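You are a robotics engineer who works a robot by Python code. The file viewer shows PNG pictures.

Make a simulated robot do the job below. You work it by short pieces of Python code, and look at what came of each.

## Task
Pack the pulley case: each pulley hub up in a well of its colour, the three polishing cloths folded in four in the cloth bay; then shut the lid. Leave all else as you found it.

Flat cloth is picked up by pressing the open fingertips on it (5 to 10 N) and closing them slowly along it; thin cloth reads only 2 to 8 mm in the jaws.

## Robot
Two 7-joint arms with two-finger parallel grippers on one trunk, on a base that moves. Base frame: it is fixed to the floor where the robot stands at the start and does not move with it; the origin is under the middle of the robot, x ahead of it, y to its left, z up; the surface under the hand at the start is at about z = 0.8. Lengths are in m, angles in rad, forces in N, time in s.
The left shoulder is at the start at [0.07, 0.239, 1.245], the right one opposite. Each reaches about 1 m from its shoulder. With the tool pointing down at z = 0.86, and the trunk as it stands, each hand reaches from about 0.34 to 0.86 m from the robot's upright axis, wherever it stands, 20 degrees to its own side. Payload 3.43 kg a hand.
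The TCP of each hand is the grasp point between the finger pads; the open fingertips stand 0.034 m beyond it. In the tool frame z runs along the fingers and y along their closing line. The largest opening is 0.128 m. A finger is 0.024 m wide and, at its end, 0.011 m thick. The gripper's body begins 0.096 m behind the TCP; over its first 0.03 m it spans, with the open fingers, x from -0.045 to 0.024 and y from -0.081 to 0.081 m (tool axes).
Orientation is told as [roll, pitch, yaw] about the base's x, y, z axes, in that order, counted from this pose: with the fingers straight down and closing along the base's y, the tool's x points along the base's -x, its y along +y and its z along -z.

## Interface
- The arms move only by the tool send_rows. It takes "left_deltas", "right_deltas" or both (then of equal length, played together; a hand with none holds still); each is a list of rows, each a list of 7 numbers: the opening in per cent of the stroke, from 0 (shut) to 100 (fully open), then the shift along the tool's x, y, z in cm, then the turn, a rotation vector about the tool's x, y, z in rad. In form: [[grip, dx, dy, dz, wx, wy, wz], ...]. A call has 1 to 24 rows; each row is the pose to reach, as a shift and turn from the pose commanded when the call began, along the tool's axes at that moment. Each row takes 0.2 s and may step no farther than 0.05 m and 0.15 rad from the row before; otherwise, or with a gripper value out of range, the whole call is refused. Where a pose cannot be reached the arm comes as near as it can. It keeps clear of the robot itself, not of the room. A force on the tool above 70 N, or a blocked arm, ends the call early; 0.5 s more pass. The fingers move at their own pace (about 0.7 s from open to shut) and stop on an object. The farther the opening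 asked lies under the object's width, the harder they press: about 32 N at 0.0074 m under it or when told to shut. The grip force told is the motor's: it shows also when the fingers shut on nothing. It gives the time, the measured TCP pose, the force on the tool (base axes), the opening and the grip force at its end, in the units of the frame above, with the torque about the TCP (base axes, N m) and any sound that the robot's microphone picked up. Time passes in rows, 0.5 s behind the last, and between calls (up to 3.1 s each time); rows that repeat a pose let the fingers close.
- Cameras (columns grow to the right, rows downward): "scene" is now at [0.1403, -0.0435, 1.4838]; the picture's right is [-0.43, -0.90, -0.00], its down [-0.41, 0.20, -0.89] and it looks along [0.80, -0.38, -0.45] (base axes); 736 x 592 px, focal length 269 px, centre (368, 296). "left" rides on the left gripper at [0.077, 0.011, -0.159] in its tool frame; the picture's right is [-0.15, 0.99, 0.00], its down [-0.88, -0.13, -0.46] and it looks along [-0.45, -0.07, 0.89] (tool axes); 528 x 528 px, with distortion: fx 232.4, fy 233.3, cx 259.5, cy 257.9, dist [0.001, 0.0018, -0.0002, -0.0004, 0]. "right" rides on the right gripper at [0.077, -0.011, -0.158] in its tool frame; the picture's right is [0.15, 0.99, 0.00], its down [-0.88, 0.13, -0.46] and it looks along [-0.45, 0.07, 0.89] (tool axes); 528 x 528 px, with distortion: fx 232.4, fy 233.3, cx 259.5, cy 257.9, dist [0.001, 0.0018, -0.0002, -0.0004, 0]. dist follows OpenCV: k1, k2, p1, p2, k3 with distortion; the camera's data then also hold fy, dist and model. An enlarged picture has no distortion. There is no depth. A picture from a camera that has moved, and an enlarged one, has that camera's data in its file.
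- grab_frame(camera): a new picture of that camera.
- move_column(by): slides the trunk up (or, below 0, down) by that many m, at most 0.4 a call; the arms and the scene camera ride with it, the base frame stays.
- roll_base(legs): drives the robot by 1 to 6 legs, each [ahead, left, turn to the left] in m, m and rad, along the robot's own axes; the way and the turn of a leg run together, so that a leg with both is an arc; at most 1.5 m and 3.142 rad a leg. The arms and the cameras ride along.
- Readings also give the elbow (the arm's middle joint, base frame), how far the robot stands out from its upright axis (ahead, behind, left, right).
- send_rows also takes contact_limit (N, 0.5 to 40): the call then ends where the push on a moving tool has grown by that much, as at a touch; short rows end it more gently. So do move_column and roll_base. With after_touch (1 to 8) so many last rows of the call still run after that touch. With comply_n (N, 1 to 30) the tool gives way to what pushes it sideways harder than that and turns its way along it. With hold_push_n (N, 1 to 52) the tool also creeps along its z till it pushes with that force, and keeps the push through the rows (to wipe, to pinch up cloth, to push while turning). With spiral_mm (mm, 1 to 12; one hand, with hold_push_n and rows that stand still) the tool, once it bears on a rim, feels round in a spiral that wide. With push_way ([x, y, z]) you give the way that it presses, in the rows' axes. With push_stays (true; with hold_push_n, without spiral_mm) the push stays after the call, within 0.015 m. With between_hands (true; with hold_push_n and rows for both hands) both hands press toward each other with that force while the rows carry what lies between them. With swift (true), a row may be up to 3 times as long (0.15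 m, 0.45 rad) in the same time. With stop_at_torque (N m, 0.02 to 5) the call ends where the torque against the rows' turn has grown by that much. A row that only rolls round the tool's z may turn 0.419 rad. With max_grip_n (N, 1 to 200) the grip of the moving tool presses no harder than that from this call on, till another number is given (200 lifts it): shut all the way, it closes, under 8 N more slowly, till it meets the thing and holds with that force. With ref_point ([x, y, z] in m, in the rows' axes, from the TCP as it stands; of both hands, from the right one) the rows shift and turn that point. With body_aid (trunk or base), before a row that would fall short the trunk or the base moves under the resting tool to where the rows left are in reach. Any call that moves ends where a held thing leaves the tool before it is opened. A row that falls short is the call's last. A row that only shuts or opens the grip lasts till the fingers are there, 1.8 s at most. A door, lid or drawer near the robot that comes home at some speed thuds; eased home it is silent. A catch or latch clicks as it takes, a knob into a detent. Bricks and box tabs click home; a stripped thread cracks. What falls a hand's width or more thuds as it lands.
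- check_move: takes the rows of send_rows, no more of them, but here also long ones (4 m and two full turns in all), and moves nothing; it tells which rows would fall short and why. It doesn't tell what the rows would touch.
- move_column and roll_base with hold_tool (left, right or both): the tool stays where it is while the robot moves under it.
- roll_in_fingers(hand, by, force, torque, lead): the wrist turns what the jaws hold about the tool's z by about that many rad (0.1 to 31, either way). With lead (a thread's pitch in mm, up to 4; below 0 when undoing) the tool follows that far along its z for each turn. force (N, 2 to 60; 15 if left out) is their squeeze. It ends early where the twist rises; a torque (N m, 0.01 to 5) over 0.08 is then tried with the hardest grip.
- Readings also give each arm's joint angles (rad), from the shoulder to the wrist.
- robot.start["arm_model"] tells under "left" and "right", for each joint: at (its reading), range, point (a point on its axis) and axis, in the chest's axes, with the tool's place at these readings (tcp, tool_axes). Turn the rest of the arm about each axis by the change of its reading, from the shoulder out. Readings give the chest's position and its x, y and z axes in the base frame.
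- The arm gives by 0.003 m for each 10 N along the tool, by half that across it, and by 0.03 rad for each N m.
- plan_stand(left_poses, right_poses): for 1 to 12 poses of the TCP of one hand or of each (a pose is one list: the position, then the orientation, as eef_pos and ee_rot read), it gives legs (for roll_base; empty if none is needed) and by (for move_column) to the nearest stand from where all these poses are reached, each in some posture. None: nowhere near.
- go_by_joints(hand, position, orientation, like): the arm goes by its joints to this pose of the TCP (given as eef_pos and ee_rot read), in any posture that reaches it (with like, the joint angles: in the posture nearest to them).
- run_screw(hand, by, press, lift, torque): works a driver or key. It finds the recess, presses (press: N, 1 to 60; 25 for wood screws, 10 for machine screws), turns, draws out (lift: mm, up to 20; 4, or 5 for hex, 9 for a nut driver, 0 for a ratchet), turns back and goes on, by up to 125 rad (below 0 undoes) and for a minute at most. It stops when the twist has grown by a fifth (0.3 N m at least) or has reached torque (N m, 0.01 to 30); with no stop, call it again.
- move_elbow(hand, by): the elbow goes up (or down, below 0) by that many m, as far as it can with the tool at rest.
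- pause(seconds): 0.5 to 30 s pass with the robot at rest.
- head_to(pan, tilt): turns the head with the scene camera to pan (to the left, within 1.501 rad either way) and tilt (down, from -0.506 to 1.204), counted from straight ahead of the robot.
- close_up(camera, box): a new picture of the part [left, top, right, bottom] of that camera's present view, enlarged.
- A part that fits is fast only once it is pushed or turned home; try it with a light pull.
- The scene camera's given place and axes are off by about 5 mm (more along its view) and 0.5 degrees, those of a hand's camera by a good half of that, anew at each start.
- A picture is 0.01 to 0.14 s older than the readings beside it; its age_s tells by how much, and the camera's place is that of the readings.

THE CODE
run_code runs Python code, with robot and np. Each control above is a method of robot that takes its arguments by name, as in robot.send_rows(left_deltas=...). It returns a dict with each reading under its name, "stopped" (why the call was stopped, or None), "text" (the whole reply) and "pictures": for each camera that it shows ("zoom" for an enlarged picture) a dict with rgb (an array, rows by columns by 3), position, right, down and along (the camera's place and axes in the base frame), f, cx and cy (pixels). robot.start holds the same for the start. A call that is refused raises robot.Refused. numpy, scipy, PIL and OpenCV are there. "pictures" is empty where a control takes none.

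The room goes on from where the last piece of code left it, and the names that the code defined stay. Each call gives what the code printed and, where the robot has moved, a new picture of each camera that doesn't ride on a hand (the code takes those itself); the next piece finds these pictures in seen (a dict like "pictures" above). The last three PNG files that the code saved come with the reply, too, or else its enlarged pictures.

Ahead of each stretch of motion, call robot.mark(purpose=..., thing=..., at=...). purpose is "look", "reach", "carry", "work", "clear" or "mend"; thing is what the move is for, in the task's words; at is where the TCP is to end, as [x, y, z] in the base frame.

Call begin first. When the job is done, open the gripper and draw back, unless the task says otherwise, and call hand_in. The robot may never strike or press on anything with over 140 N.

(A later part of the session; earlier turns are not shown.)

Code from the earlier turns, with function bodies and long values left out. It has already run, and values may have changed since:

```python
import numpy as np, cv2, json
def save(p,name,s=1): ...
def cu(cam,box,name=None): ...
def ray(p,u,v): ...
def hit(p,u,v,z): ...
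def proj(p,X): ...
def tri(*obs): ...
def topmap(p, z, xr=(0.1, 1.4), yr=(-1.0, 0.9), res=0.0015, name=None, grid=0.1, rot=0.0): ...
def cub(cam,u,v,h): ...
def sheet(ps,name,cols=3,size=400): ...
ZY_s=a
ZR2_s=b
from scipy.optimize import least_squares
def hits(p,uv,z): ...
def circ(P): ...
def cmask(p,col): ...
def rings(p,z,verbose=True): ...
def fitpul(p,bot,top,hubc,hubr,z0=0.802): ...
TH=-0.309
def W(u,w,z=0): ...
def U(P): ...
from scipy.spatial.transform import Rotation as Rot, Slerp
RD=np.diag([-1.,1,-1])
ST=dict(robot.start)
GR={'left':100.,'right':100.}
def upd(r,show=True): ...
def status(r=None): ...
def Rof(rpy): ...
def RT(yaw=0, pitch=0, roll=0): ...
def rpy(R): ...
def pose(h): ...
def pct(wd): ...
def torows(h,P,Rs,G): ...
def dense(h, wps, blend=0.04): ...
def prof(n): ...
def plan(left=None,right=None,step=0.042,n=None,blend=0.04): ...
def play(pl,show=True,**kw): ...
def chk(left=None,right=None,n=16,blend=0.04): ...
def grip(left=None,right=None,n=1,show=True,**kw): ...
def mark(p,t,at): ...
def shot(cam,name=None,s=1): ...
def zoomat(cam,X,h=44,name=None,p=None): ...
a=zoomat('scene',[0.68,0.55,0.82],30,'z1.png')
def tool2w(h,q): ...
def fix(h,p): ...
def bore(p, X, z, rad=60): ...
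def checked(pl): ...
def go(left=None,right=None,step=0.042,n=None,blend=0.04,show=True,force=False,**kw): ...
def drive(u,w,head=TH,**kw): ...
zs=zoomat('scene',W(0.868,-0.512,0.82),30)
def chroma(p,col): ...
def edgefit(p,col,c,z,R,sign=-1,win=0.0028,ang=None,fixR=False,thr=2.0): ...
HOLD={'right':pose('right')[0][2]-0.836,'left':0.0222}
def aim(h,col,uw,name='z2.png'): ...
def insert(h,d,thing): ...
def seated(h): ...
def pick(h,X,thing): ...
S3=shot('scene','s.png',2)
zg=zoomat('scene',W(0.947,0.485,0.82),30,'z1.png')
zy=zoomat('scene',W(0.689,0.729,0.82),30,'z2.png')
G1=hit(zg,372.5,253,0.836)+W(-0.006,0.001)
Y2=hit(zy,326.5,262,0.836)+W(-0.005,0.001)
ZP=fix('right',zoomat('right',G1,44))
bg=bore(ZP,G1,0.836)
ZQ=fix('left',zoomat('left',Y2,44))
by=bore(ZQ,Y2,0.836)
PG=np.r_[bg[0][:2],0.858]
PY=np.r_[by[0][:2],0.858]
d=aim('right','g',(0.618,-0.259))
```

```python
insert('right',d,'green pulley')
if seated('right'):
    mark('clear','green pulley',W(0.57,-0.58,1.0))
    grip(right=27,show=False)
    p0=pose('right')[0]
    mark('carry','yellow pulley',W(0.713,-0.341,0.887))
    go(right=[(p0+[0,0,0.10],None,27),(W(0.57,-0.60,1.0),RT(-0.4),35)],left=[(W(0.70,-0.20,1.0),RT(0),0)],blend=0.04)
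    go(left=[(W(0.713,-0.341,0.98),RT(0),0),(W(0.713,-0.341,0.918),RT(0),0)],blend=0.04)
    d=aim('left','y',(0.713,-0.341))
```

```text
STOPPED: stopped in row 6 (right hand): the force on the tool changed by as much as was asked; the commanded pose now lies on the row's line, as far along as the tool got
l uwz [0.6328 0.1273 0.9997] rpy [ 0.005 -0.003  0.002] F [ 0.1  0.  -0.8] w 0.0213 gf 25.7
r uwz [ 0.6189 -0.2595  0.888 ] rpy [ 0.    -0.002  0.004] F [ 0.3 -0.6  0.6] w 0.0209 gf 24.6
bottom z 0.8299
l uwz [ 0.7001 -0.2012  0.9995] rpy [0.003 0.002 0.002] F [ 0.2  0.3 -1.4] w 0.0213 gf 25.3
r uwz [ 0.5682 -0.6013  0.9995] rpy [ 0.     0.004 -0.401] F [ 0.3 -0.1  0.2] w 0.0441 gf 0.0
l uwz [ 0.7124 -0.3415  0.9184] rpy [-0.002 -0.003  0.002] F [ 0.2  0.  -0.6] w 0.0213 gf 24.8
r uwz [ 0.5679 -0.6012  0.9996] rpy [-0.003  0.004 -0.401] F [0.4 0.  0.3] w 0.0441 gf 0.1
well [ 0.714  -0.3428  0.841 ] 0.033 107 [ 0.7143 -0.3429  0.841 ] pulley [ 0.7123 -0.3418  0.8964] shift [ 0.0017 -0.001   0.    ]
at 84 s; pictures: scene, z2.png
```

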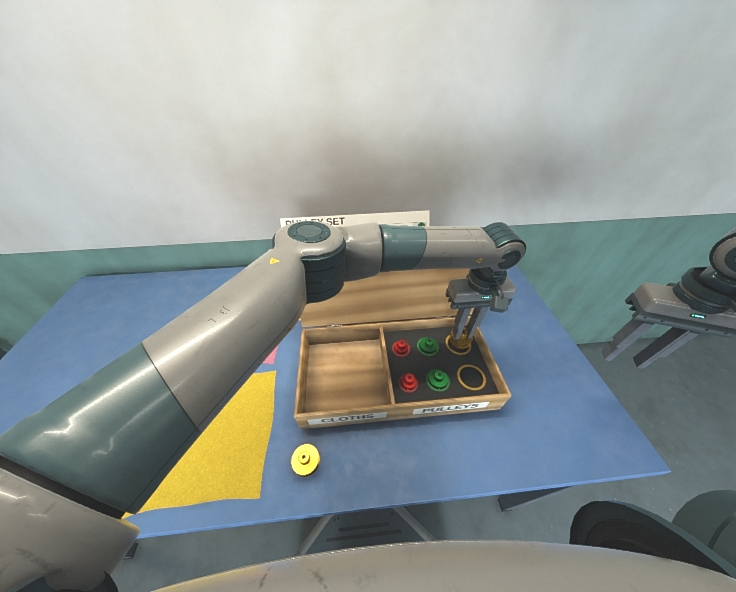

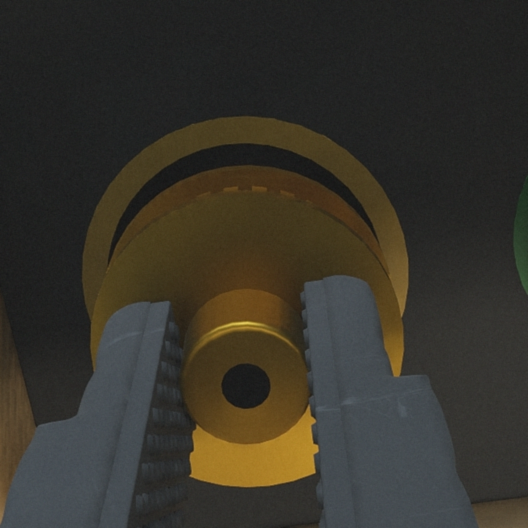

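```python
insert('left',d,'yellow pulley')
if seated('left'):
    Y1=W(0.487,0.049,0.836)
    mark('clear','yellow pulley',pose('left')[0]+[0,0,0.09])
    grip(left=27,show=False)
    p0=pose('left')[0]
    mark('reach','yellow pulley',Y1+[0,0,0.022])
    wp=[(p0+[0,0,0.09],None,27),(W(0.52,0.03,0.985),RT(0),42),(Y1+[0,0,0.069],RT(0),42)]
    t=chk(left=wp+[(Y1+[0,0,0.022],RT(0),42)],n=20)['text']
    if 'every row' in t:
        go(left=wp,blend=0.05)
        ZQ=fix('left',zoomat('left',Y1,44,'z2.png'));by=bore(ZQ,Y1,0.836);print(U(by[0]),by)
```

```text
STOPPED: stopped in row 6 (left hand): the force on the tool changed by as much as was asked; the commanded pose now lies on the row's line, as far along as the tool got
l uwz [ 0.7148 -0.3424  0.8879] rpy [-0.002  0.     0.002] F [-0.5  0.2 -0.7] w 0.0213 gf 25.5
r uwz [ 0.5682 -0.6013  0.9994] rpy [-0.003  0.004 -0.401] F [-0.3 -0.1  0.6] w 0.0441 gf 0.0
bottom z 0.8299
left hand would fall short: row 15, 16, 17, 18, 19, 20 (row 15: joint 4 at its end (1 is at the shoulder); short by 0.009 m and 0.0 rad; the last pose is in reach with the trunk moved by 0.05 m; with body_aid the robot looks for a place from which the rows are in reach)
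at 87 s; pictures: scene
```

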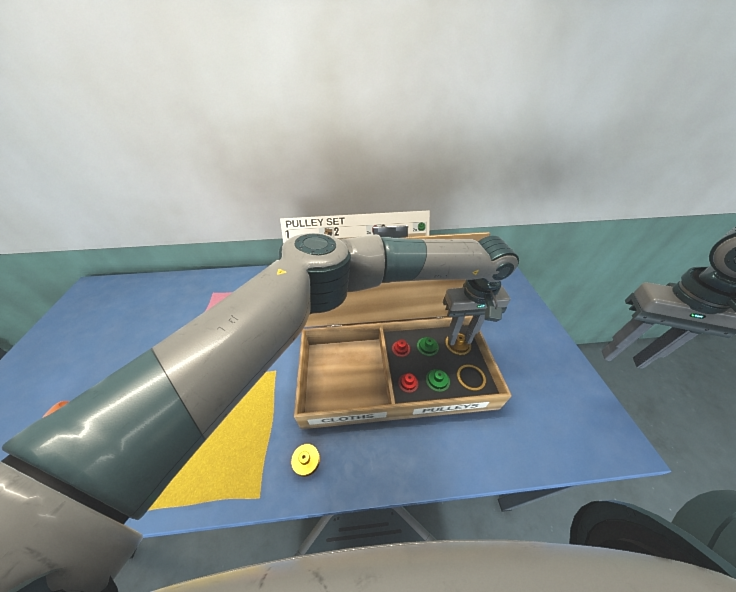

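```python
p0=pose('left')[0]
wl=[(p0+[0,0,0.10],None,27),(W(0.67,-0.15,1.01),RT(0),30),(W(0.66,0.33,1.02),RT(0.2),35)]
wr=[(W(0.60,-0.40,1.0),RT(0),42),(W(0.56,-0.05,0.99),RT(0.3),42),(Y1+[0,0,0.12],RT(0.4),42),(Y1+[0,0,0.069],RT(0.4),42)]
chk(left=wl,n=20);chk(right=wr+[(Y1+[0,0,0.022],RT(0.4),42),(Y1+[0,0,0.13],RT(0.4),42),(W(0.618,-0.341,0.97),RT(0),0),(W(0.618,-0.341,0.885),RT(0),0)],n=24,blend=0.01)
```

```text
every row is in reach
right hand would fall short: row 10, 11, 12, 13, 14, 15, 16, 17, 23, 24 (row 10: the arm would meet the other arm; short by 0.028 m and 0.017 rad; the last pose is in reach with the trunk moved by -0.05 m; with body_aid the robot looks for a place from which the rows are in reach)
at 87 s; pictures: scene
```

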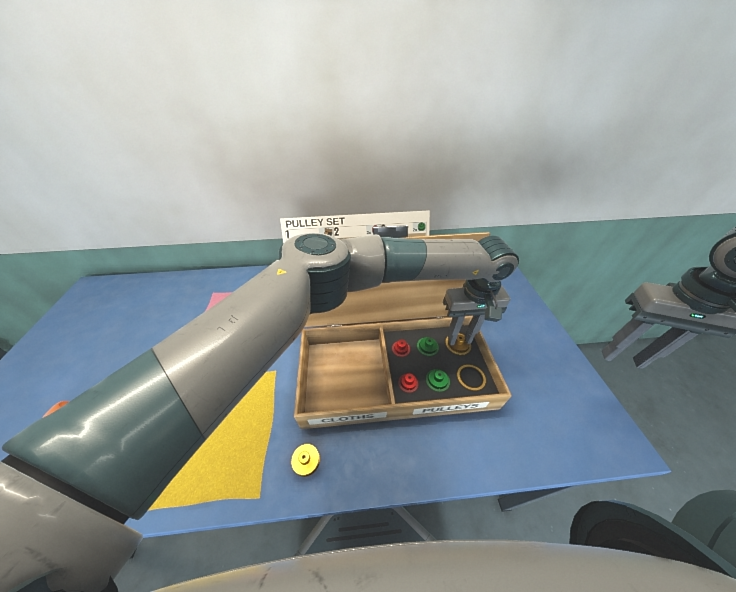

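```python
mark('clear','yellow pulley',wl[-1][0])
go(left=wl,blend=0.05)
t=chk(right=wr+[(Y1+[0,0,0.022],RT(0.4),42),(Y1+[0,0,0.13],RT(0.4),42),(W(0.618,-0.341,0.97),RT(0),0),(W(0.618,-0.341,0.885),RT(0),0)],n=24,blend=0.01)['text']
if 'every row' in t:
    mark('reach','yellow pulley',Y1+[0,0,0.022])
    go(right=wr,blend=0.06)
    ZQ=fix('right',zoomat('right',Y1,44,'z2.png'));by=bore(ZQ,Y1,0.836);print(U(by[0]),by)
```

```text
l uwz [0.6633 0.3302 1.0189] rpy [-0.005  0.     0.192] F [-0.3 -0.3 -0.4] w 0.0429 gf 0.1
r uwz [ 0.5681 -0.6005  0.9998] rpy [-0.003  0.004 -0.401] F [-0.4 -0.2  0.3] w 0.0441 gf 0.0
every row is in reach
l uwz [0.6631 0.332  1.0188] rpy [-0.007  0.     0.192] F [-0.4  0.2  0.1] w 0.0429 gf 0.0
r uwz [0.4878 0.0484 0.9041] rpy [ 0.    -0.002  0.398] F [ 0.4 -0.3  0.3] w 0.0521 gf 0.1
[0.4842 0.0498 0.836 ] (array([ 0.4764, -0.0998,  0.836 ]), array([306.3453, 274.092 ]), np.int32(1299))
at 98 s; pictures: scene, z2.png
```

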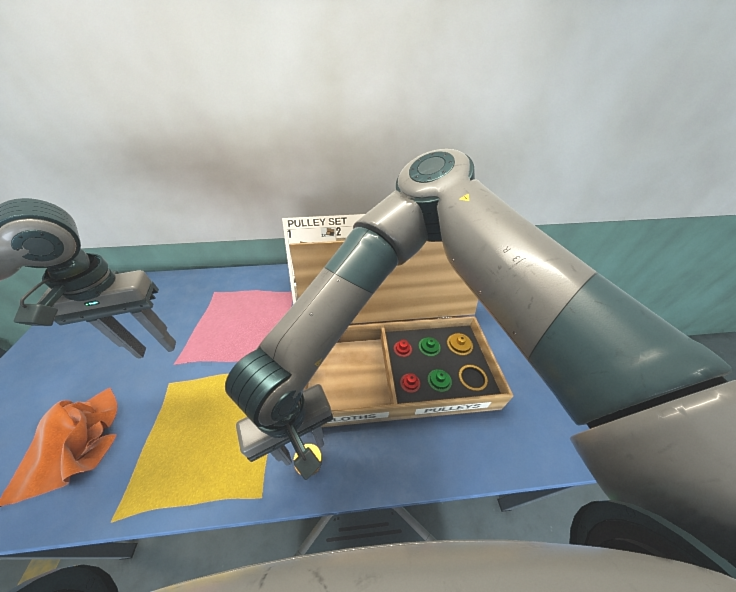

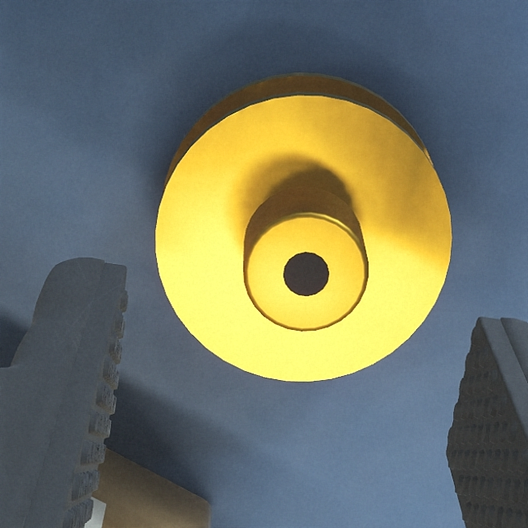

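```python
pick('right',by[0],'yellow pulley')
mark('carry','yellow pulley',W(0.618,-0.342,0.887))
p0=pose('right')[0]
go(right=[(p0+[0,0,0.115],None,0),(W(0.619,-0.342,0.975),RT(0),0),(W(0.619,-0.342,0.918),RT(0),0)],blend=0.04)
d=aim('right','y',(0.619,-0.342))
```

```text
> left_mean force: [-0.09, -0.18, 0.1]
  > right_mean force: [0.28, -0.03, 0.39]
l uwz [0.663  0.3317 1.0189] rpy [-0.007  0.     0.192] F [-0.1 -0.3  0.2] w 0.0429 gf 0.1
r uwz [0.4836 0.0496 0.8586] rpy [-0.002  0.003  0.398] F [ 0.3 -0.5  2.3] w 0.0213 gf 25.7
l uwz [0.6631 0.3311 1.0191] rpy [-0.007  0.     0.192] F [-0.1  0.  -0.1] w 0.0429 gf 0.1
r uwz [ 0.6191 -0.342   0.9179] rpy [ 0.003 -0.002  0.002] F [ 0.  -0.1 -0.8] w 0.0213 gf 25.5
well [ 0.6183 -0.3426  0.841 ] 0.0331 109 [ 0.6184 -0.3426  0.841 ] pulley [ 0.6196 -0.3417  0.8953] shift [-0.0013 -0.0009  0.    ]
at 105 s; pictures: scene, z2.png
```

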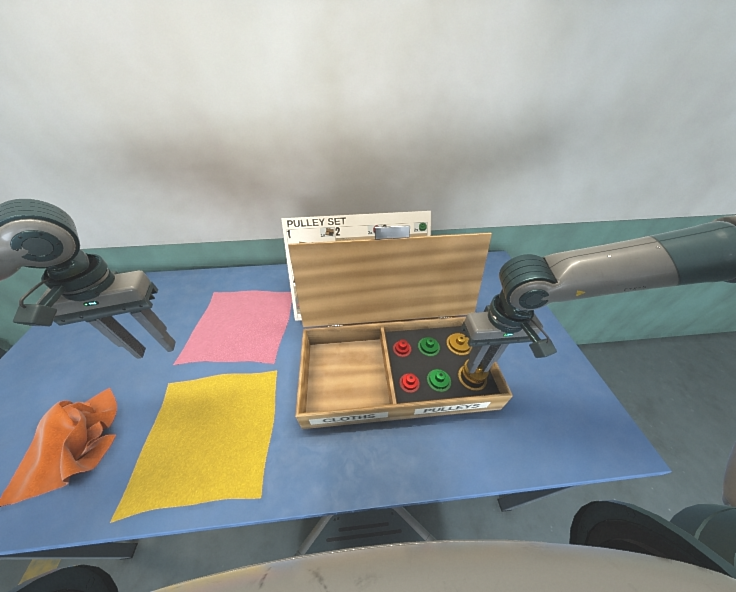

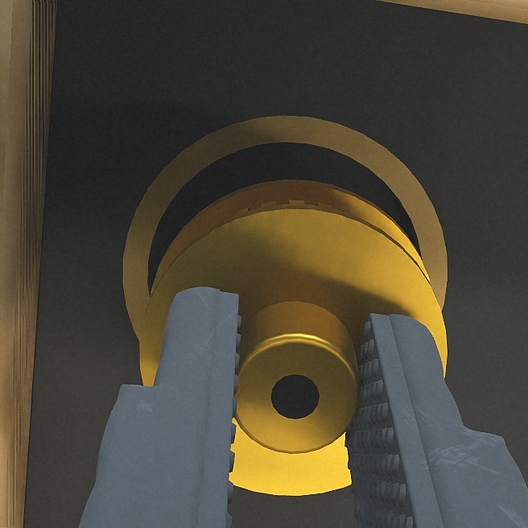

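```python
insert('right',d,'yellow pulley')
if seated('right'):
    mark('clear','yellow pulley',W(0.66,-0.27,1.0))
    grip(right=27,show=False)
    p0=pose('right')[0]
    go(right=[(p0+[0,0,0.09],None,27),(W(0.66,-0.27,1.0),RT(0),35)],blend=0.04)
    zoomat('scene',W(0.66,-0.26,0.85),60,'z1.png')
    ZS=cu('scene',[100,280,310,530])
    topmap(ZS,0.802,xr=(0.38,1.05),yr=(0.0,0.55),res=0.0007,rot=TH,grid=0.05,name='m1.png');
    topmap(S3,0.802,xr=(0.38,1.2),yr=(-0.1,0.92),res=0.001,rot=TH,grid=0.05,name='m2.png');
```

```text
STOPPED: stopped in row 6 (right hand): the force on the tool changed by as much as was asked; the commanded pose now lies on the row's line, as far along as the tool got
l uwz [0.6633 0.3308 1.0189] rpy [-0.005  0.     0.192] F [0.  0.1 0.3] w 0.0429 gf 0.2
r uwz [ 0.6179 -0.342   0.8885] rpy [ 0.002 -0.002  0.002] F [-0.2 -1.3  0.2] w 0.0213 gf 25.5
bottom z 0.8299
l uwz [0.663  0.3315 1.019 ] rpy [-0.007  0.     0.194] F [-0.1 -0.1  0.2] w 0.0429 gf 0.0
r uwz [ 0.6602 -0.2697  0.9999] rpy [ 0.002 -0.002  0.   ] F [ 0.2 -0.2  0.4] w 0.0452 gf 0.0
at 110 s; pictures: scene, z1.png, m1.png, m2.png
```

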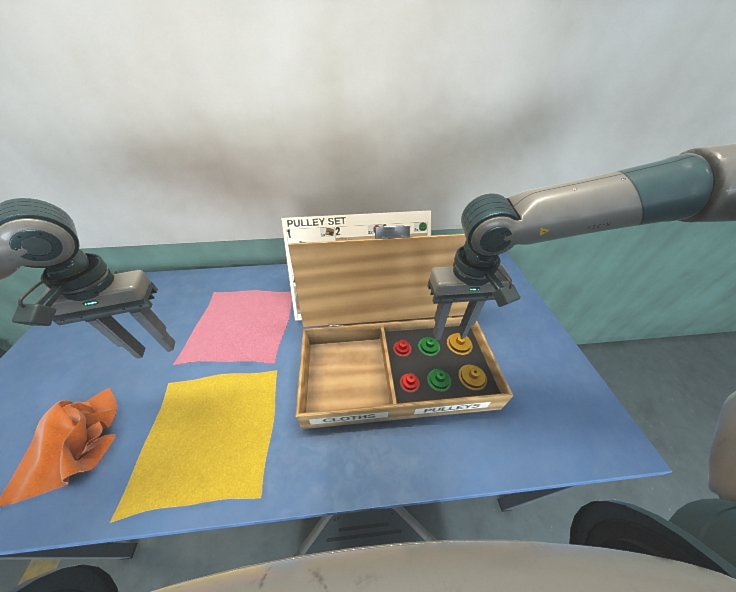

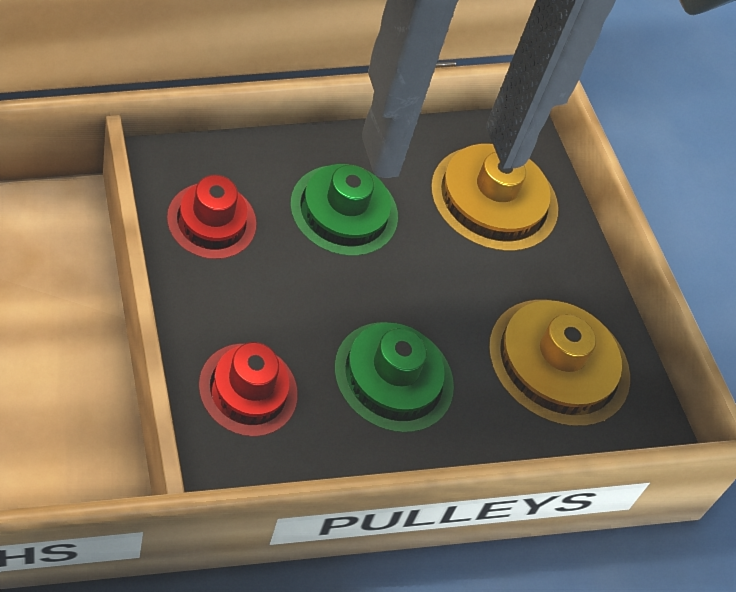

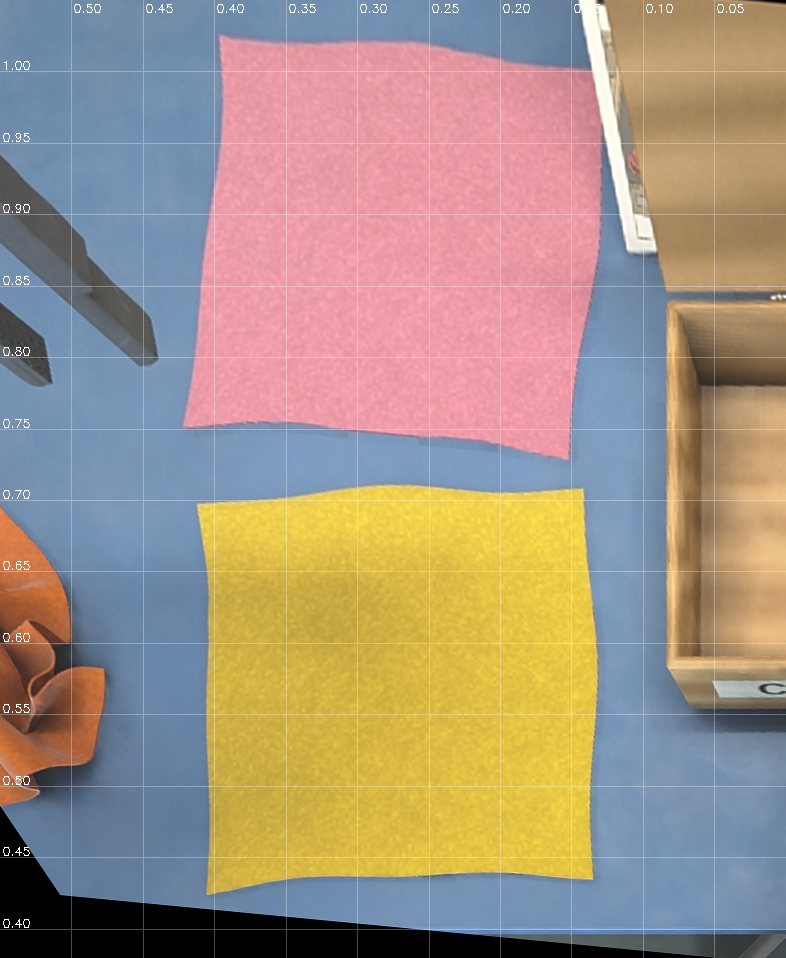

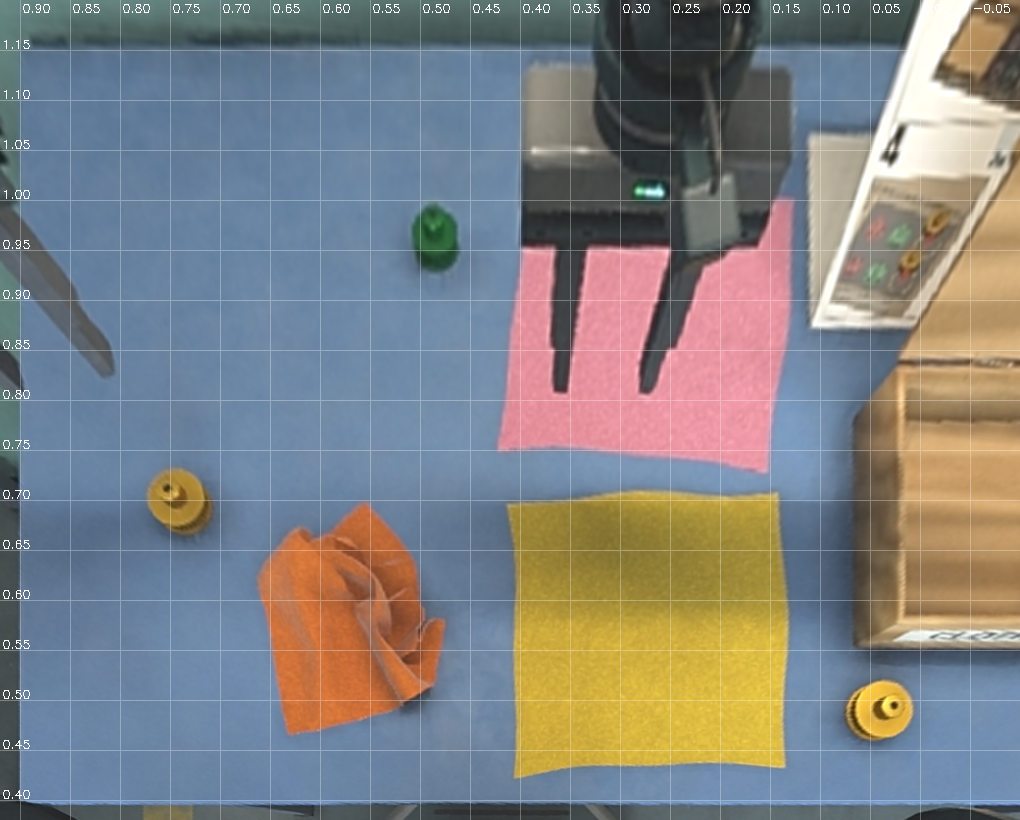

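```python
a_red=None
obsS=[(zg,372.5,253,W(0.9444,0.4863,0.836)),(zy,326.5,262,W(0.6859,0.7348,0.836)),(ZY_s,364.5,243.5,W(0.4842,0.0498,0.836)),
      (ZR2_s,380,257,W(0.8696,-0.5080,0.836)),(zs,382,251,W(0.8696,-0.5080,0.836)),(a,363.5,257.5,np.array([0.6781,0.5517,0.836]))]
Zw=zoomat('scene',W(0.66,-0.26,0.85),60)
for (u,v),uw in zip([(217,191),(353,181),(256,362),(403,348),(572,334)],[(0.7134,-0.1881),(0.7135,-0.2592),(0.6176,-0.1878),(0.6178,-0.2595),(0.6183,-0.3426)]):
    obsS.append((Zw,u,v,W(*uw,0.866)))
def camfix(p,q):
    M=np.c_[p['right'],p['down'],p['along']];M2=M@Rot.from_rotvec(q[3:]).as_matrix()
    o=dict(p);o['position']=p['position']+M@q[:3];o['right'],o['down'],o['along']=M2.T;return o
def f(q):
    return np.r_[np.concatenate([(hit(camfix(p,q),u,v,X[2])-X)[:2] for p,u,v,X in obsS])/0.001,q[:3]/0.005,q[3:]/0.009]
print(f(np.zeros(6))[:-6].reshape(-1,2).T)
s=least_squares(f,np.zeros(6),x_scale=0.005);QS=s.x;print(QS,s.fun[:-6].reshape(-1,2).T)
def sfix(p): return camfix(p,QS)
mark('reach','yellow polishing cloth',W(0.68,0.272,0.837))
drive(0.1,0.2)
def smap(u0,u1,w0,w1,name='m1.png',z=0.803,res=None,grid=0.02):
    p=shot('scene');uv=proj(p,[W(u,w,z) for u in(u0,u1) for w in(w0,w1)])
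    b=[max(0,int(uv[:,0].min())),max(0,int(uv[:,1].min())),min(736,int(uv[:,0].max())+1),min(592,int(uv[:,1].max())+1)]
    Z=sfix(cu('scene',b));res=res or max(u1-u0,w1-w0)/850
    im=topmap(Z,z,xr=(u0,u1),yr=(w0,w1),res=res,rot=TH,grid=grid,name=name)
    return Z
ZY0=smap(0.39,0.75,0.09,0.45)
```

```text
[[ 4.8161  5.9445  5.6598  2.2422  2.6551  8.0549  4.4199  3.4281  3.5578
   3.9952  3.1268]
 [-5.5832 -2.6563 -3.1689 -7.3718 -6.0621  0.0528 -4.384  -5.2702 -4.8541
  -4.2711 -3.5353]]
[ 0.0002  0.0048 -0.0016  0.0003 -0.0041 -0.0027] [[-0.2998 -0.0643  0.7541 -0.1934 -0.9383 -0.4147  0.4543 -0.1631 -0.2183
   0.5977  0.1789]
 [-0.2855  0.8978 -0.2321 -0.4099 -0.1455  0.3315  0.1708 -0.5289 -0.8361
  -0.0637  0.9078]]
l uwz [0.5646 0.5909 1.0189] rpy [-0.007 -0.002  0.192] F [ 0.  -0.2  0.3] w 0.0429 gf 0.0
r uwz [ 0.5612 -0.0105  1.0004] rpy [ 0.    -0.003  0.   ] F [-0.2 -0.7 -0.2] w 0.0452 gf 0.0
base [0.0995 0.2039 0.    ] 0.0 chest [0.1024 0.2051 1.2374]
at 112 s; pictures: scene, m1.png
```

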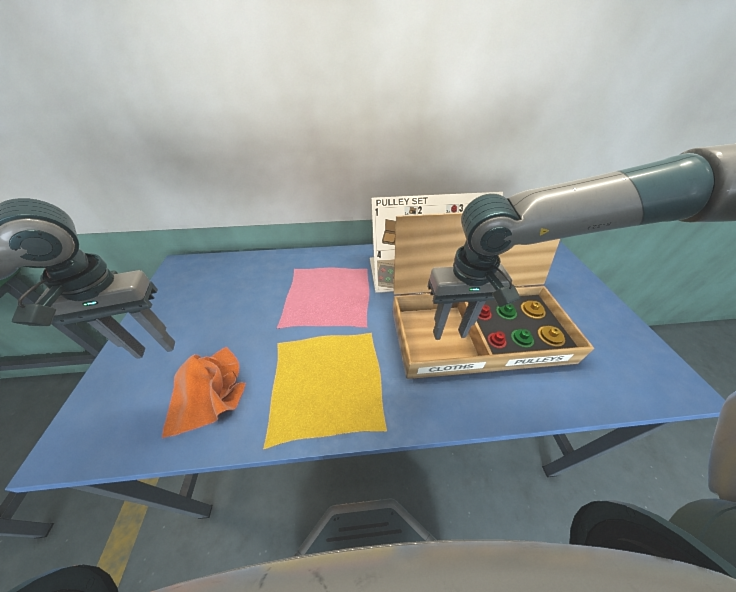

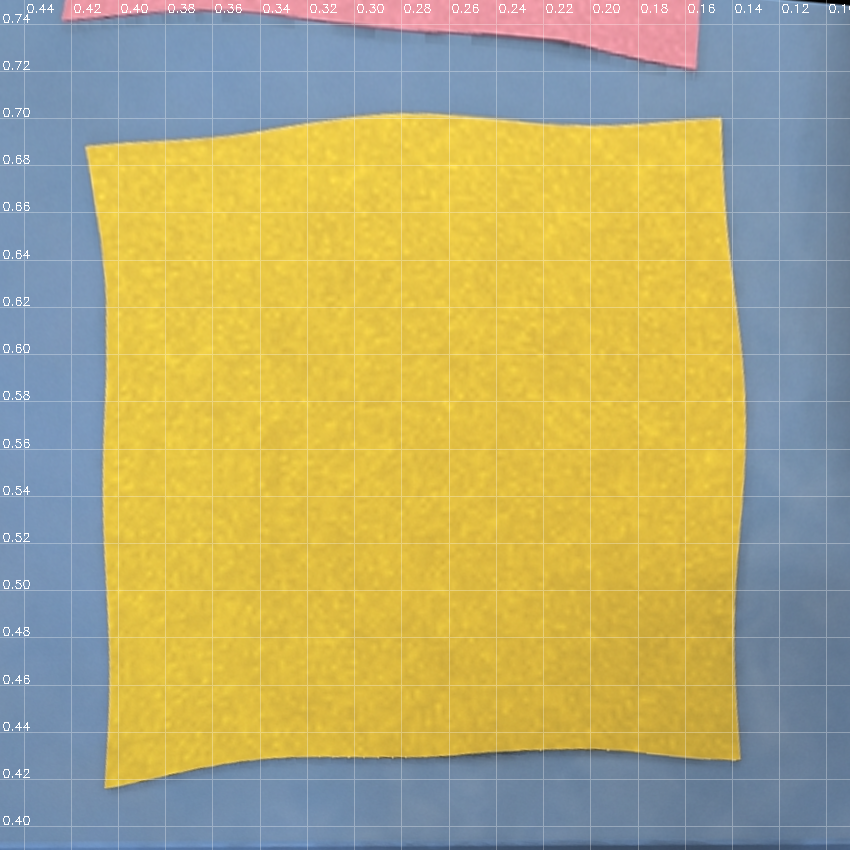

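```python
def T(u,w,z,yaw=0,roll=0,pitch=0,g=None):
    # waypoint by fingertips; roll/pitch about table axes applied after yaw; roll>0 puts the wrist toward -w, pitch>0 toward +u
    R=Rot.from_euler('z',TH).as_matrix()@Rot.from_euler('xy',[roll,pitch]).as_matrix()@Rot.from_euler('z',yaw).as_matrix()@RD
    return (W(u,w,z)-0.034*R[:,2],R,g)
def tip(h):
    p,R=pose(h);return U(p+0.034*R[:,2])
g0=pct(0.04)
mark('reach','yellow polishing cloth',W(0.676,0.2785,0.837))
go(left=[T(0.676,0.2785,0.90,0.03,g=g0),T(0.676,0.2785,0.811,0.03,g=g0)],right=[T(0.47,0.2,0.95,0.03,g=g0),T(0.455,0.2722,0.88,0.03,g=g0),T(0.455,0.2722,0.811,0.03,g=g0)],blend=0.05)
print(tip('left'),tip('right'),ST['left_joint angles'],ST['right_joint angles'])
a1=shot('left');a2=shot('right');sheet([a1,a2],'h.png',cols=2,size=700)
```

```text
l uwz [0.6763 0.2771 0.845 ] rpy [0.002 0.002 0.03 ] F [0.  0.4 0.4] w 0.0403 gf 0.0
r uwz [0.4554 0.2718 0.8452] rpy [0.    0.    0.028] F [ 0.5 -1.   0.8] w 0.0391 gf 0.0
[0.6762 0.2771 0.811 ] [0.4554 0.2718 0.8112] [1.37, 0.419, -1.707, 1.721, -1.791, 1.388, -1.778] [1.574, -0.016, -2.046, 2.101, -1.827, 1.164, -0.998]
at 116 s; pictures: scene, h.png
```

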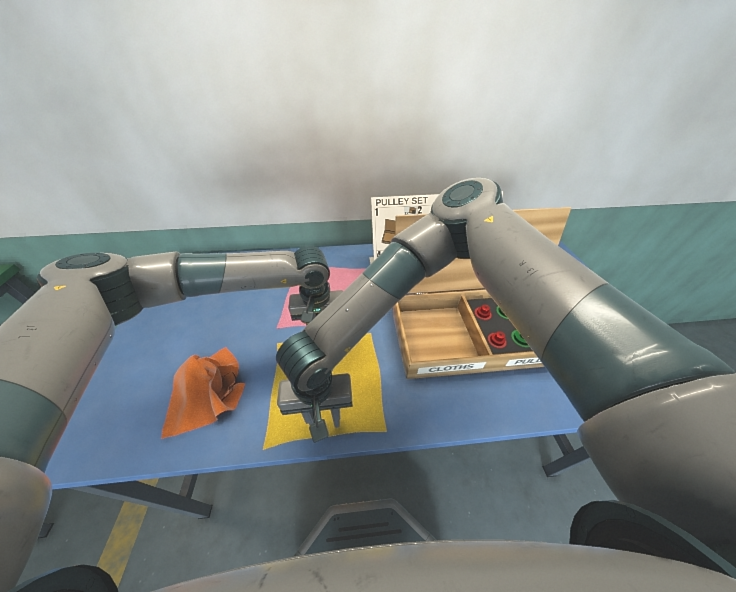

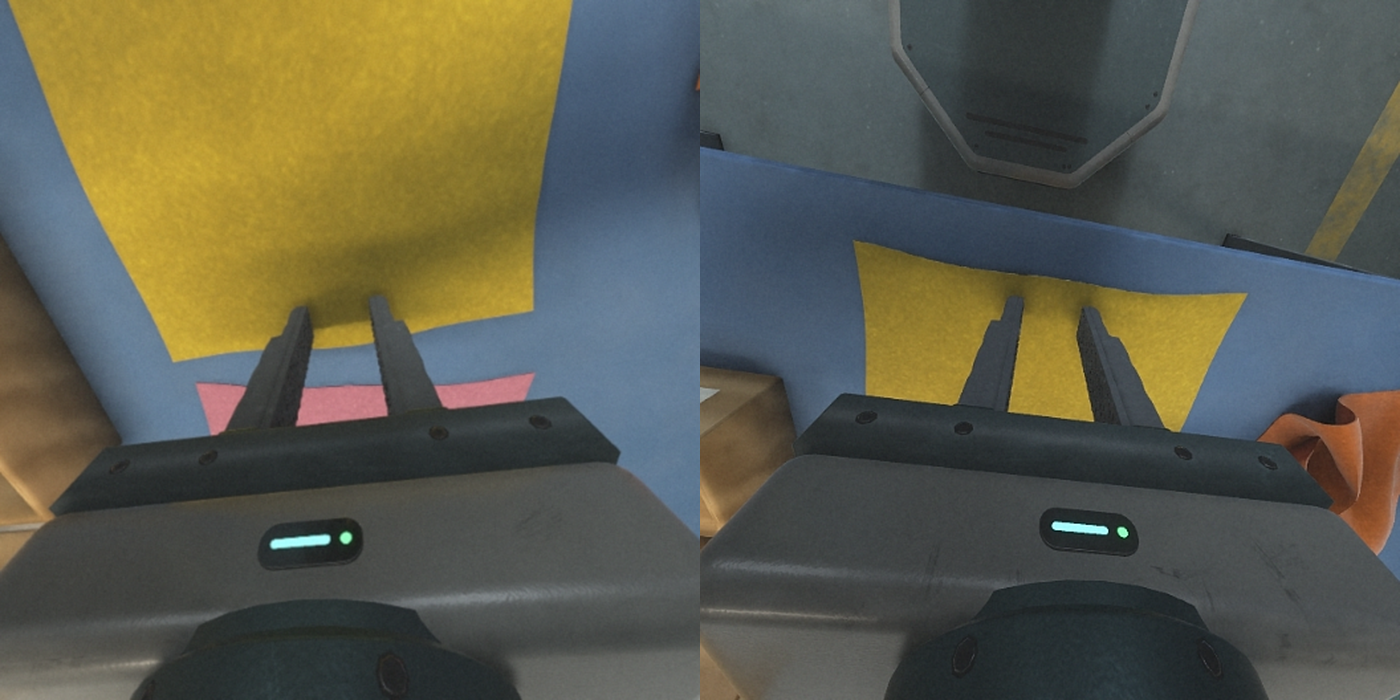

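```python
l=fix('left',a1);r_=fix('right',a2)
print(U(hits(l,np.array([[174,361],[534,311]])*528/700,0.803)),U(hits(r_,np.array([[853-700,240],[1247-700,293]])*528/700,0.803)))
def press(hands,n=6,F=7,dz=0.6):
    a={h+'_deltas':[[GR[h],0,0,dz*min(1,(i+1)/2),0,0,0] for i in range(n)] for h in hands}
    r=upd(robot.send_rows(**a,hold_push_n=F));print([tip(h) for h in hands]);return r
def closeslow(hands,F=7,stepmm=4.5):
    a={}
    n=int(np.ceil(max(GR[h] for h in hands)*1.28/stepmm))
    n=min(n,21)
    for h in hands:
        a[h+'_deltas']=[[GR[h]*max(0,1-(i+1)/n),0,0,0,0,0,0] for i in range(n+1)];GR[h]=0
    r=upd(robot.send_rows(**a,hold_push_n=F,max_grip_n=200));print([tip(h) for h in hands]);return r
mark('work','yellow polishing cloth',W(0.676,0.2785,0.836))
r=press(['left','right']);print(r['text'][:300])
if all(4<ST[h+'_ft_force'][2]<12 for h in('left','right')):
    r=closeslow(['left','right'])
a1=shot('left');a2=shot('right');sheet([a1,a2],'h.png',cols=2,size=700)
```

```text
[[0.6994 0.1473 0.803 ]
 [0.6907 0.4116 0.803 ]] [[0.428  0.1386 0.803 ]
 [0.4173 0.4031 0.803 ]]
  > left_mean force: [-0.25, 0.8, 7.22]
  > right_mean force: [-0.29, -0.64, 6.44]
l uwz [0.6763 0.2774 0.8352] rpy [0.   0.   0.03] F [-0.9  0.8  8.3] w 0.0403 gf 0.1
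r uwz [0.4551 0.2716 0.8356] rpy [0.    0.002 0.03 ] F [-1.   0.1  7.7] w 0.0391 gf 0.0
[array([0.6763, 0.2774, 0.8012]), array([0.455 , 0.2715, 0.8016])]
t: 117.1
left_eef_pos: [0.7286, 0.0586, 0.8352]
left_ee_rot: [0.0, 0.0, -0.279]
left_ft_force: [-0.9, 0.8, 8.3]
left_mean force: [-0.25, 0.8, 7.22]
left_ft_torque: [-0.09, 0.03, 0.01]
left_width: 0.0403
left_gripper_force: 0.1
left_joint angles: [1.356, 0.417, -1.714, 1.709, -1.805, 1.374, -1.785]
l
  > left_mean force: [-0.38, 0.42, 6.98]
  > right_mean force: [0.41, -0.72, 6.75]
l uwz [0.6766 0.2773 0.8352] rpy [-0.003 -0.003  0.03 ] F [-0.5  0.   6.8] w 0.0023 gf 31.7
r uwz [0.4552 0.2716 0.8356] rpy [0.    0.    0.032] F [ 1.3 -0.8  6.9] w 0.0023 gf 32.5
[array([0.6767, 0.2772, 0.8012]), array([0.4552, 0.2716, 0.8016])]
at 121 s; pictures: scene, h.png
```

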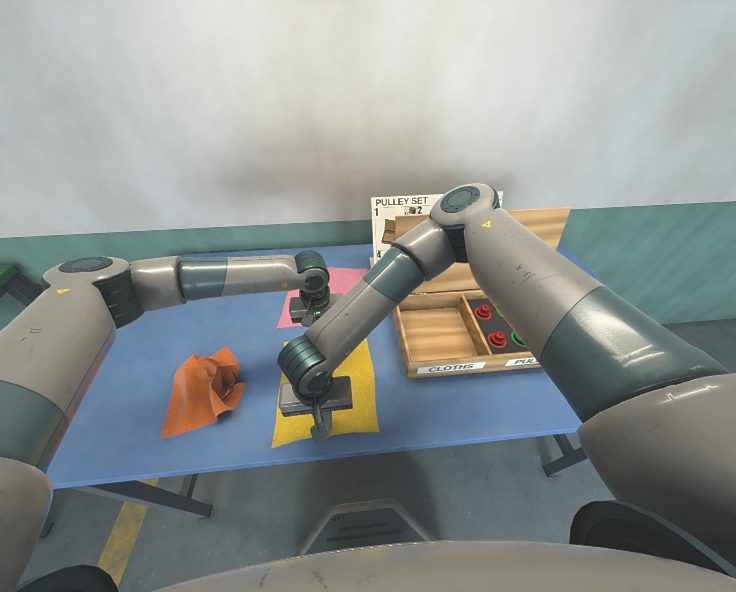

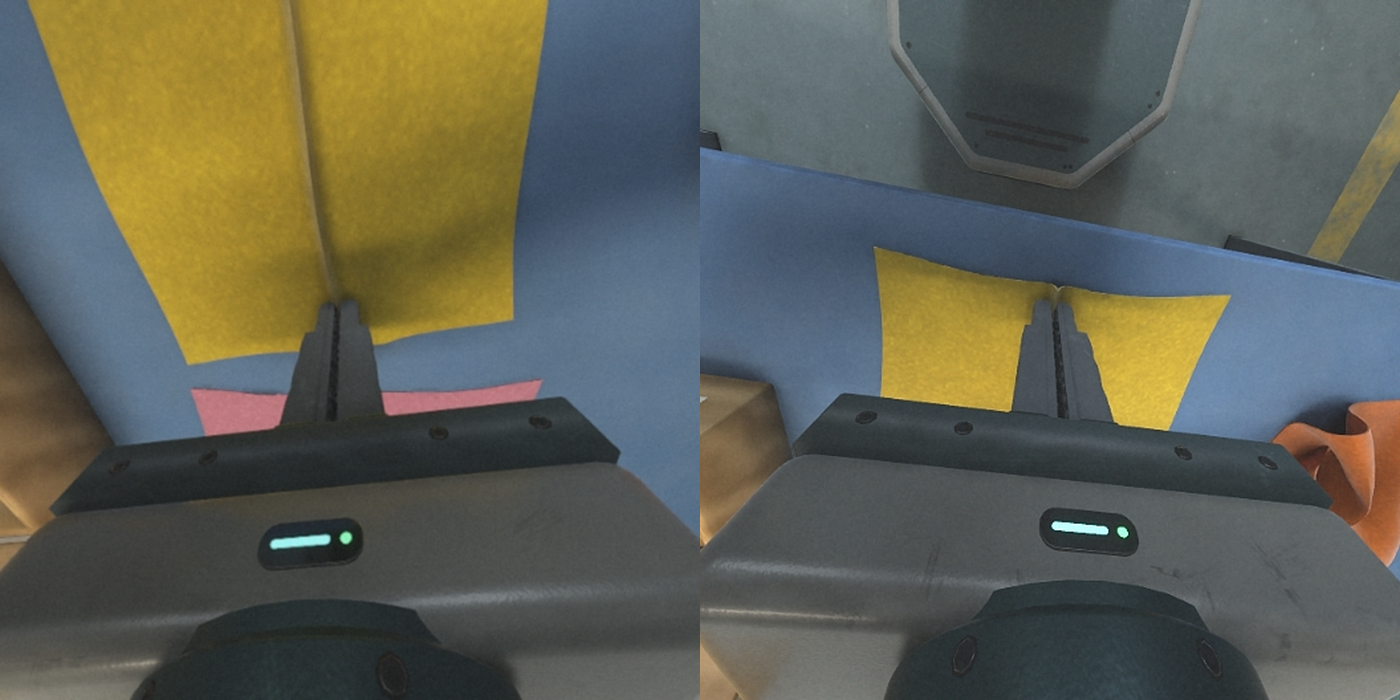

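```python
mark('work','yellow polishing cloth',W(0.676,0.235,0.97))
go(left=[T(0.6767,0.277,0.87,0.03,g=0),T(0.6767,0.235,0.935,0.03,g=0)],right=[T(0.4552,0.2716,0.87,0.03,g=0),T(0.4552,0.229,0.935,0.03,g=0)],step=0.02)
def views(X,h=70,name='h.png'):
    a1=shot('left');a2=shot('right');a3=zoomat('scene',X,h)
    sheet([a1,a2,a3],name,cols=3,size=620);return fix('left',a1),fix('right',a2),sfix(a3)
V=views(W(0.56,0.24,0.87))
```

```text
l uwz [0.6768 0.2349 0.9655] rpy [0.002 0.007 0.031] F [-0.2  1.  -0.6] w 0.0023 gf 32.1
r uwz [0.4552 0.2279 0.9667] rpy [-0.002  0.     0.032] F [ 0.4 -0.3 -0.3] w 0.0023 gf 31.6
at 125 s; pictures: scene, h.png
```

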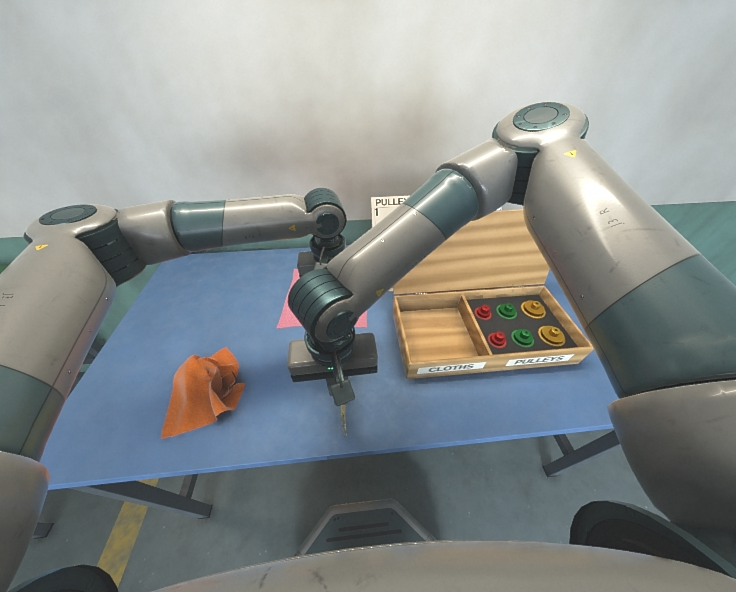

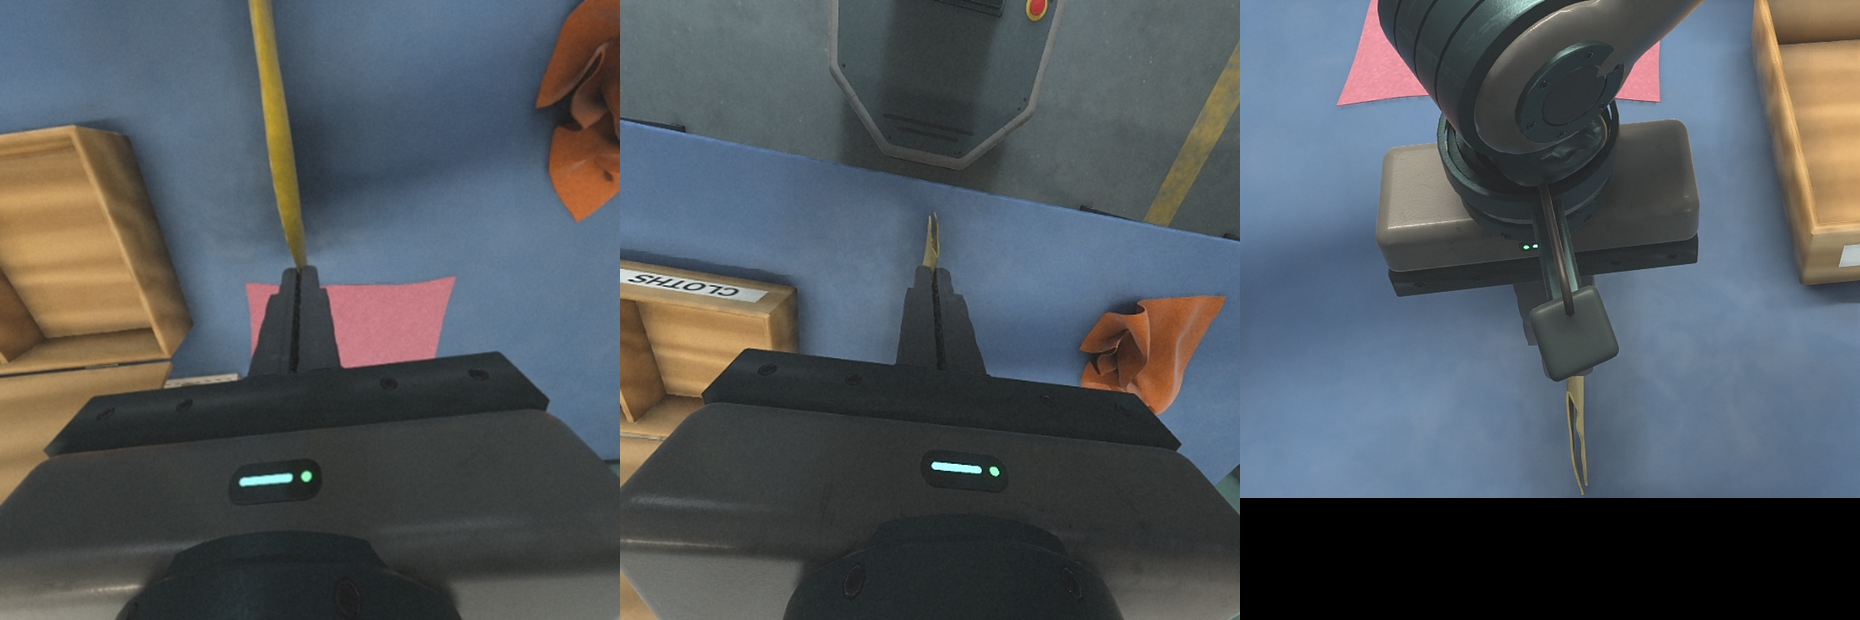

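```python
def lay(u,dw): return [T(u,0.27+dw,0.897,0.03,roll=-0.15,g=0),T(u,0.392+dw,0.812,0.03,roll=-0.5,g=0)]
mark('work','yellow polishing cloth',lay(0.6767,0.003)[-1][0])
go(left=lay(0.6767,0.003),right=lay(0.4552,-0.003),step=0.018)
print(tip('left'),tip('right'))
V=views(W(0.56,0.32,0.82))
```

```text
right hand would fall short: row 13, 14, 15 (row 13: the arm would meet the robot's body; short by 0.012 m and 0.035 rad; no clear posture reaches the last pose from here; it does with the base 0.071 m ahead and 0.071 to the left; it does with the tool turned by [0.227, 0.105, -0.087] rad about the base axes; with body_aid the robot looks for a place from which the rows are in reach)
Traceback (most recent call last):
  File "code40", line 4, in <module>
    go(left=lay(0.6767,0.003),right=lay(0.4552,-0.003),step=0.018)
    ~~^^^^^^^^^^^^^^^^^^^^^^^^^^^^^^^^^^^^^^^^^^^^^^^^^^^^^^^^^^^^
  File "code15", line 12, in go
    if not force: raise RuntimeError('not in reach')
                  ^^^^^^^^^^^^^^^^^^^^^^^^^^^^^^^^^^
RuntimeError: not in reach
at 125 s; pictures: scene
```

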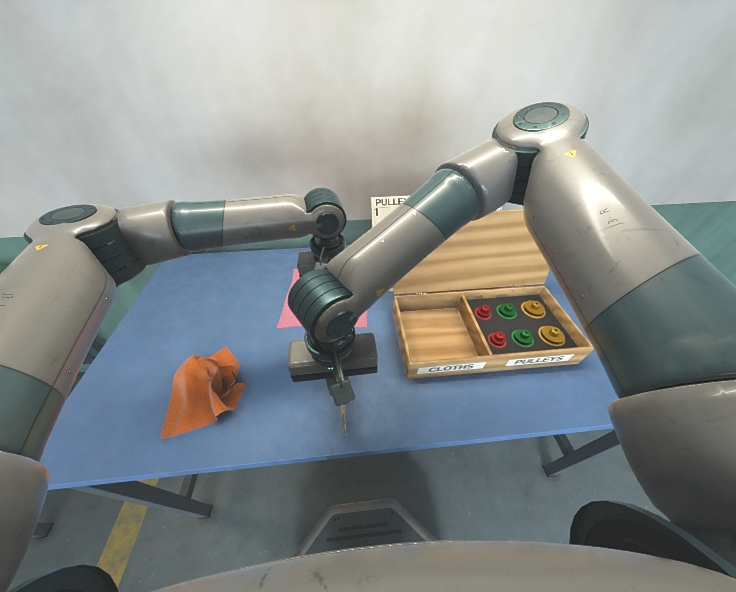

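```python
def lay(u,dw,roll,du=0.012,we=0.385): return [T(u+du/3,0.268+dw,0.897,0.03,roll=roll*0.3,g=0),T(u+du,we+dw,0.811,0.03,roll=roll,g=0)]
for roll in(-0.4,-0.33,-0.25):
    print(roll,checked(plan(left=lay(0.6767,0.003,roll)+[T(0.689,0.41,0.86,0.03,roll=roll,g=25)],right=lay(0.4552,-0.003,roll)+[T(0.467,0.40,0.86,0.03,roll=roll*0.6,g=25)],step=0.018))[:150])
```

```text
-0.4 every row is in reach
-0.33 every row is in reach
-0.25 every row is in reach
at 125 s; pictures: scene
```

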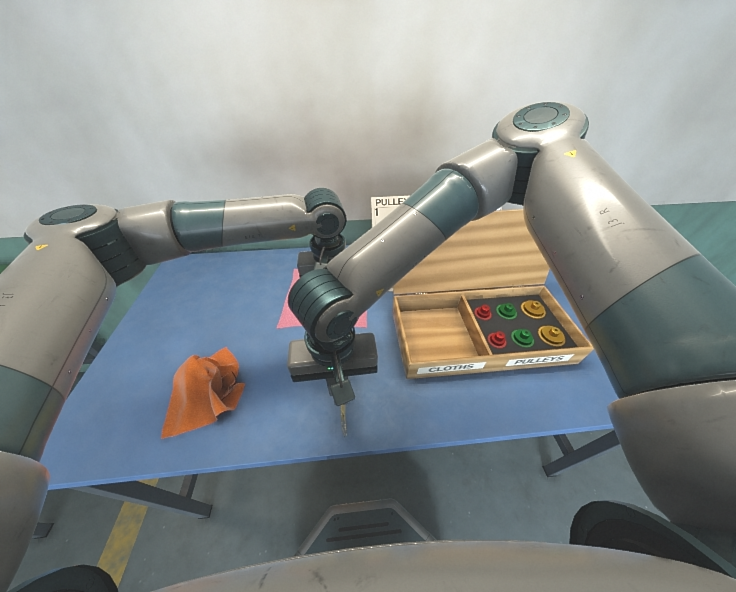

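```python
mark('work','yellow polishing cloth',lay(0.6767,0.003,-0.4)[-1][0])
go(left=lay(0.6767,0.003,-0.4),right=lay(0.4552,-0.003,-0.4),step=0.018)
print(tip('left'),tip('right'))
V=views(W(0.56,0.32,0.82))
```

```text
l uwz [0.6895 0.4017 0.8431] rpy [-0.4    0.009  0.028] F [-0.4 -0.8  1.6] w 0.0023 gf 31.6
r uwz [0.4681 0.3961 0.8427] rpy [-0.393  0.012  0.026] F [0.2 0.1 0.2] w 0.0023 gf 32.1
[0.6896 0.3885 0.8118] [0.4681 0.3831 0.8113]
at 130 s; pictures: scene, h.png
```

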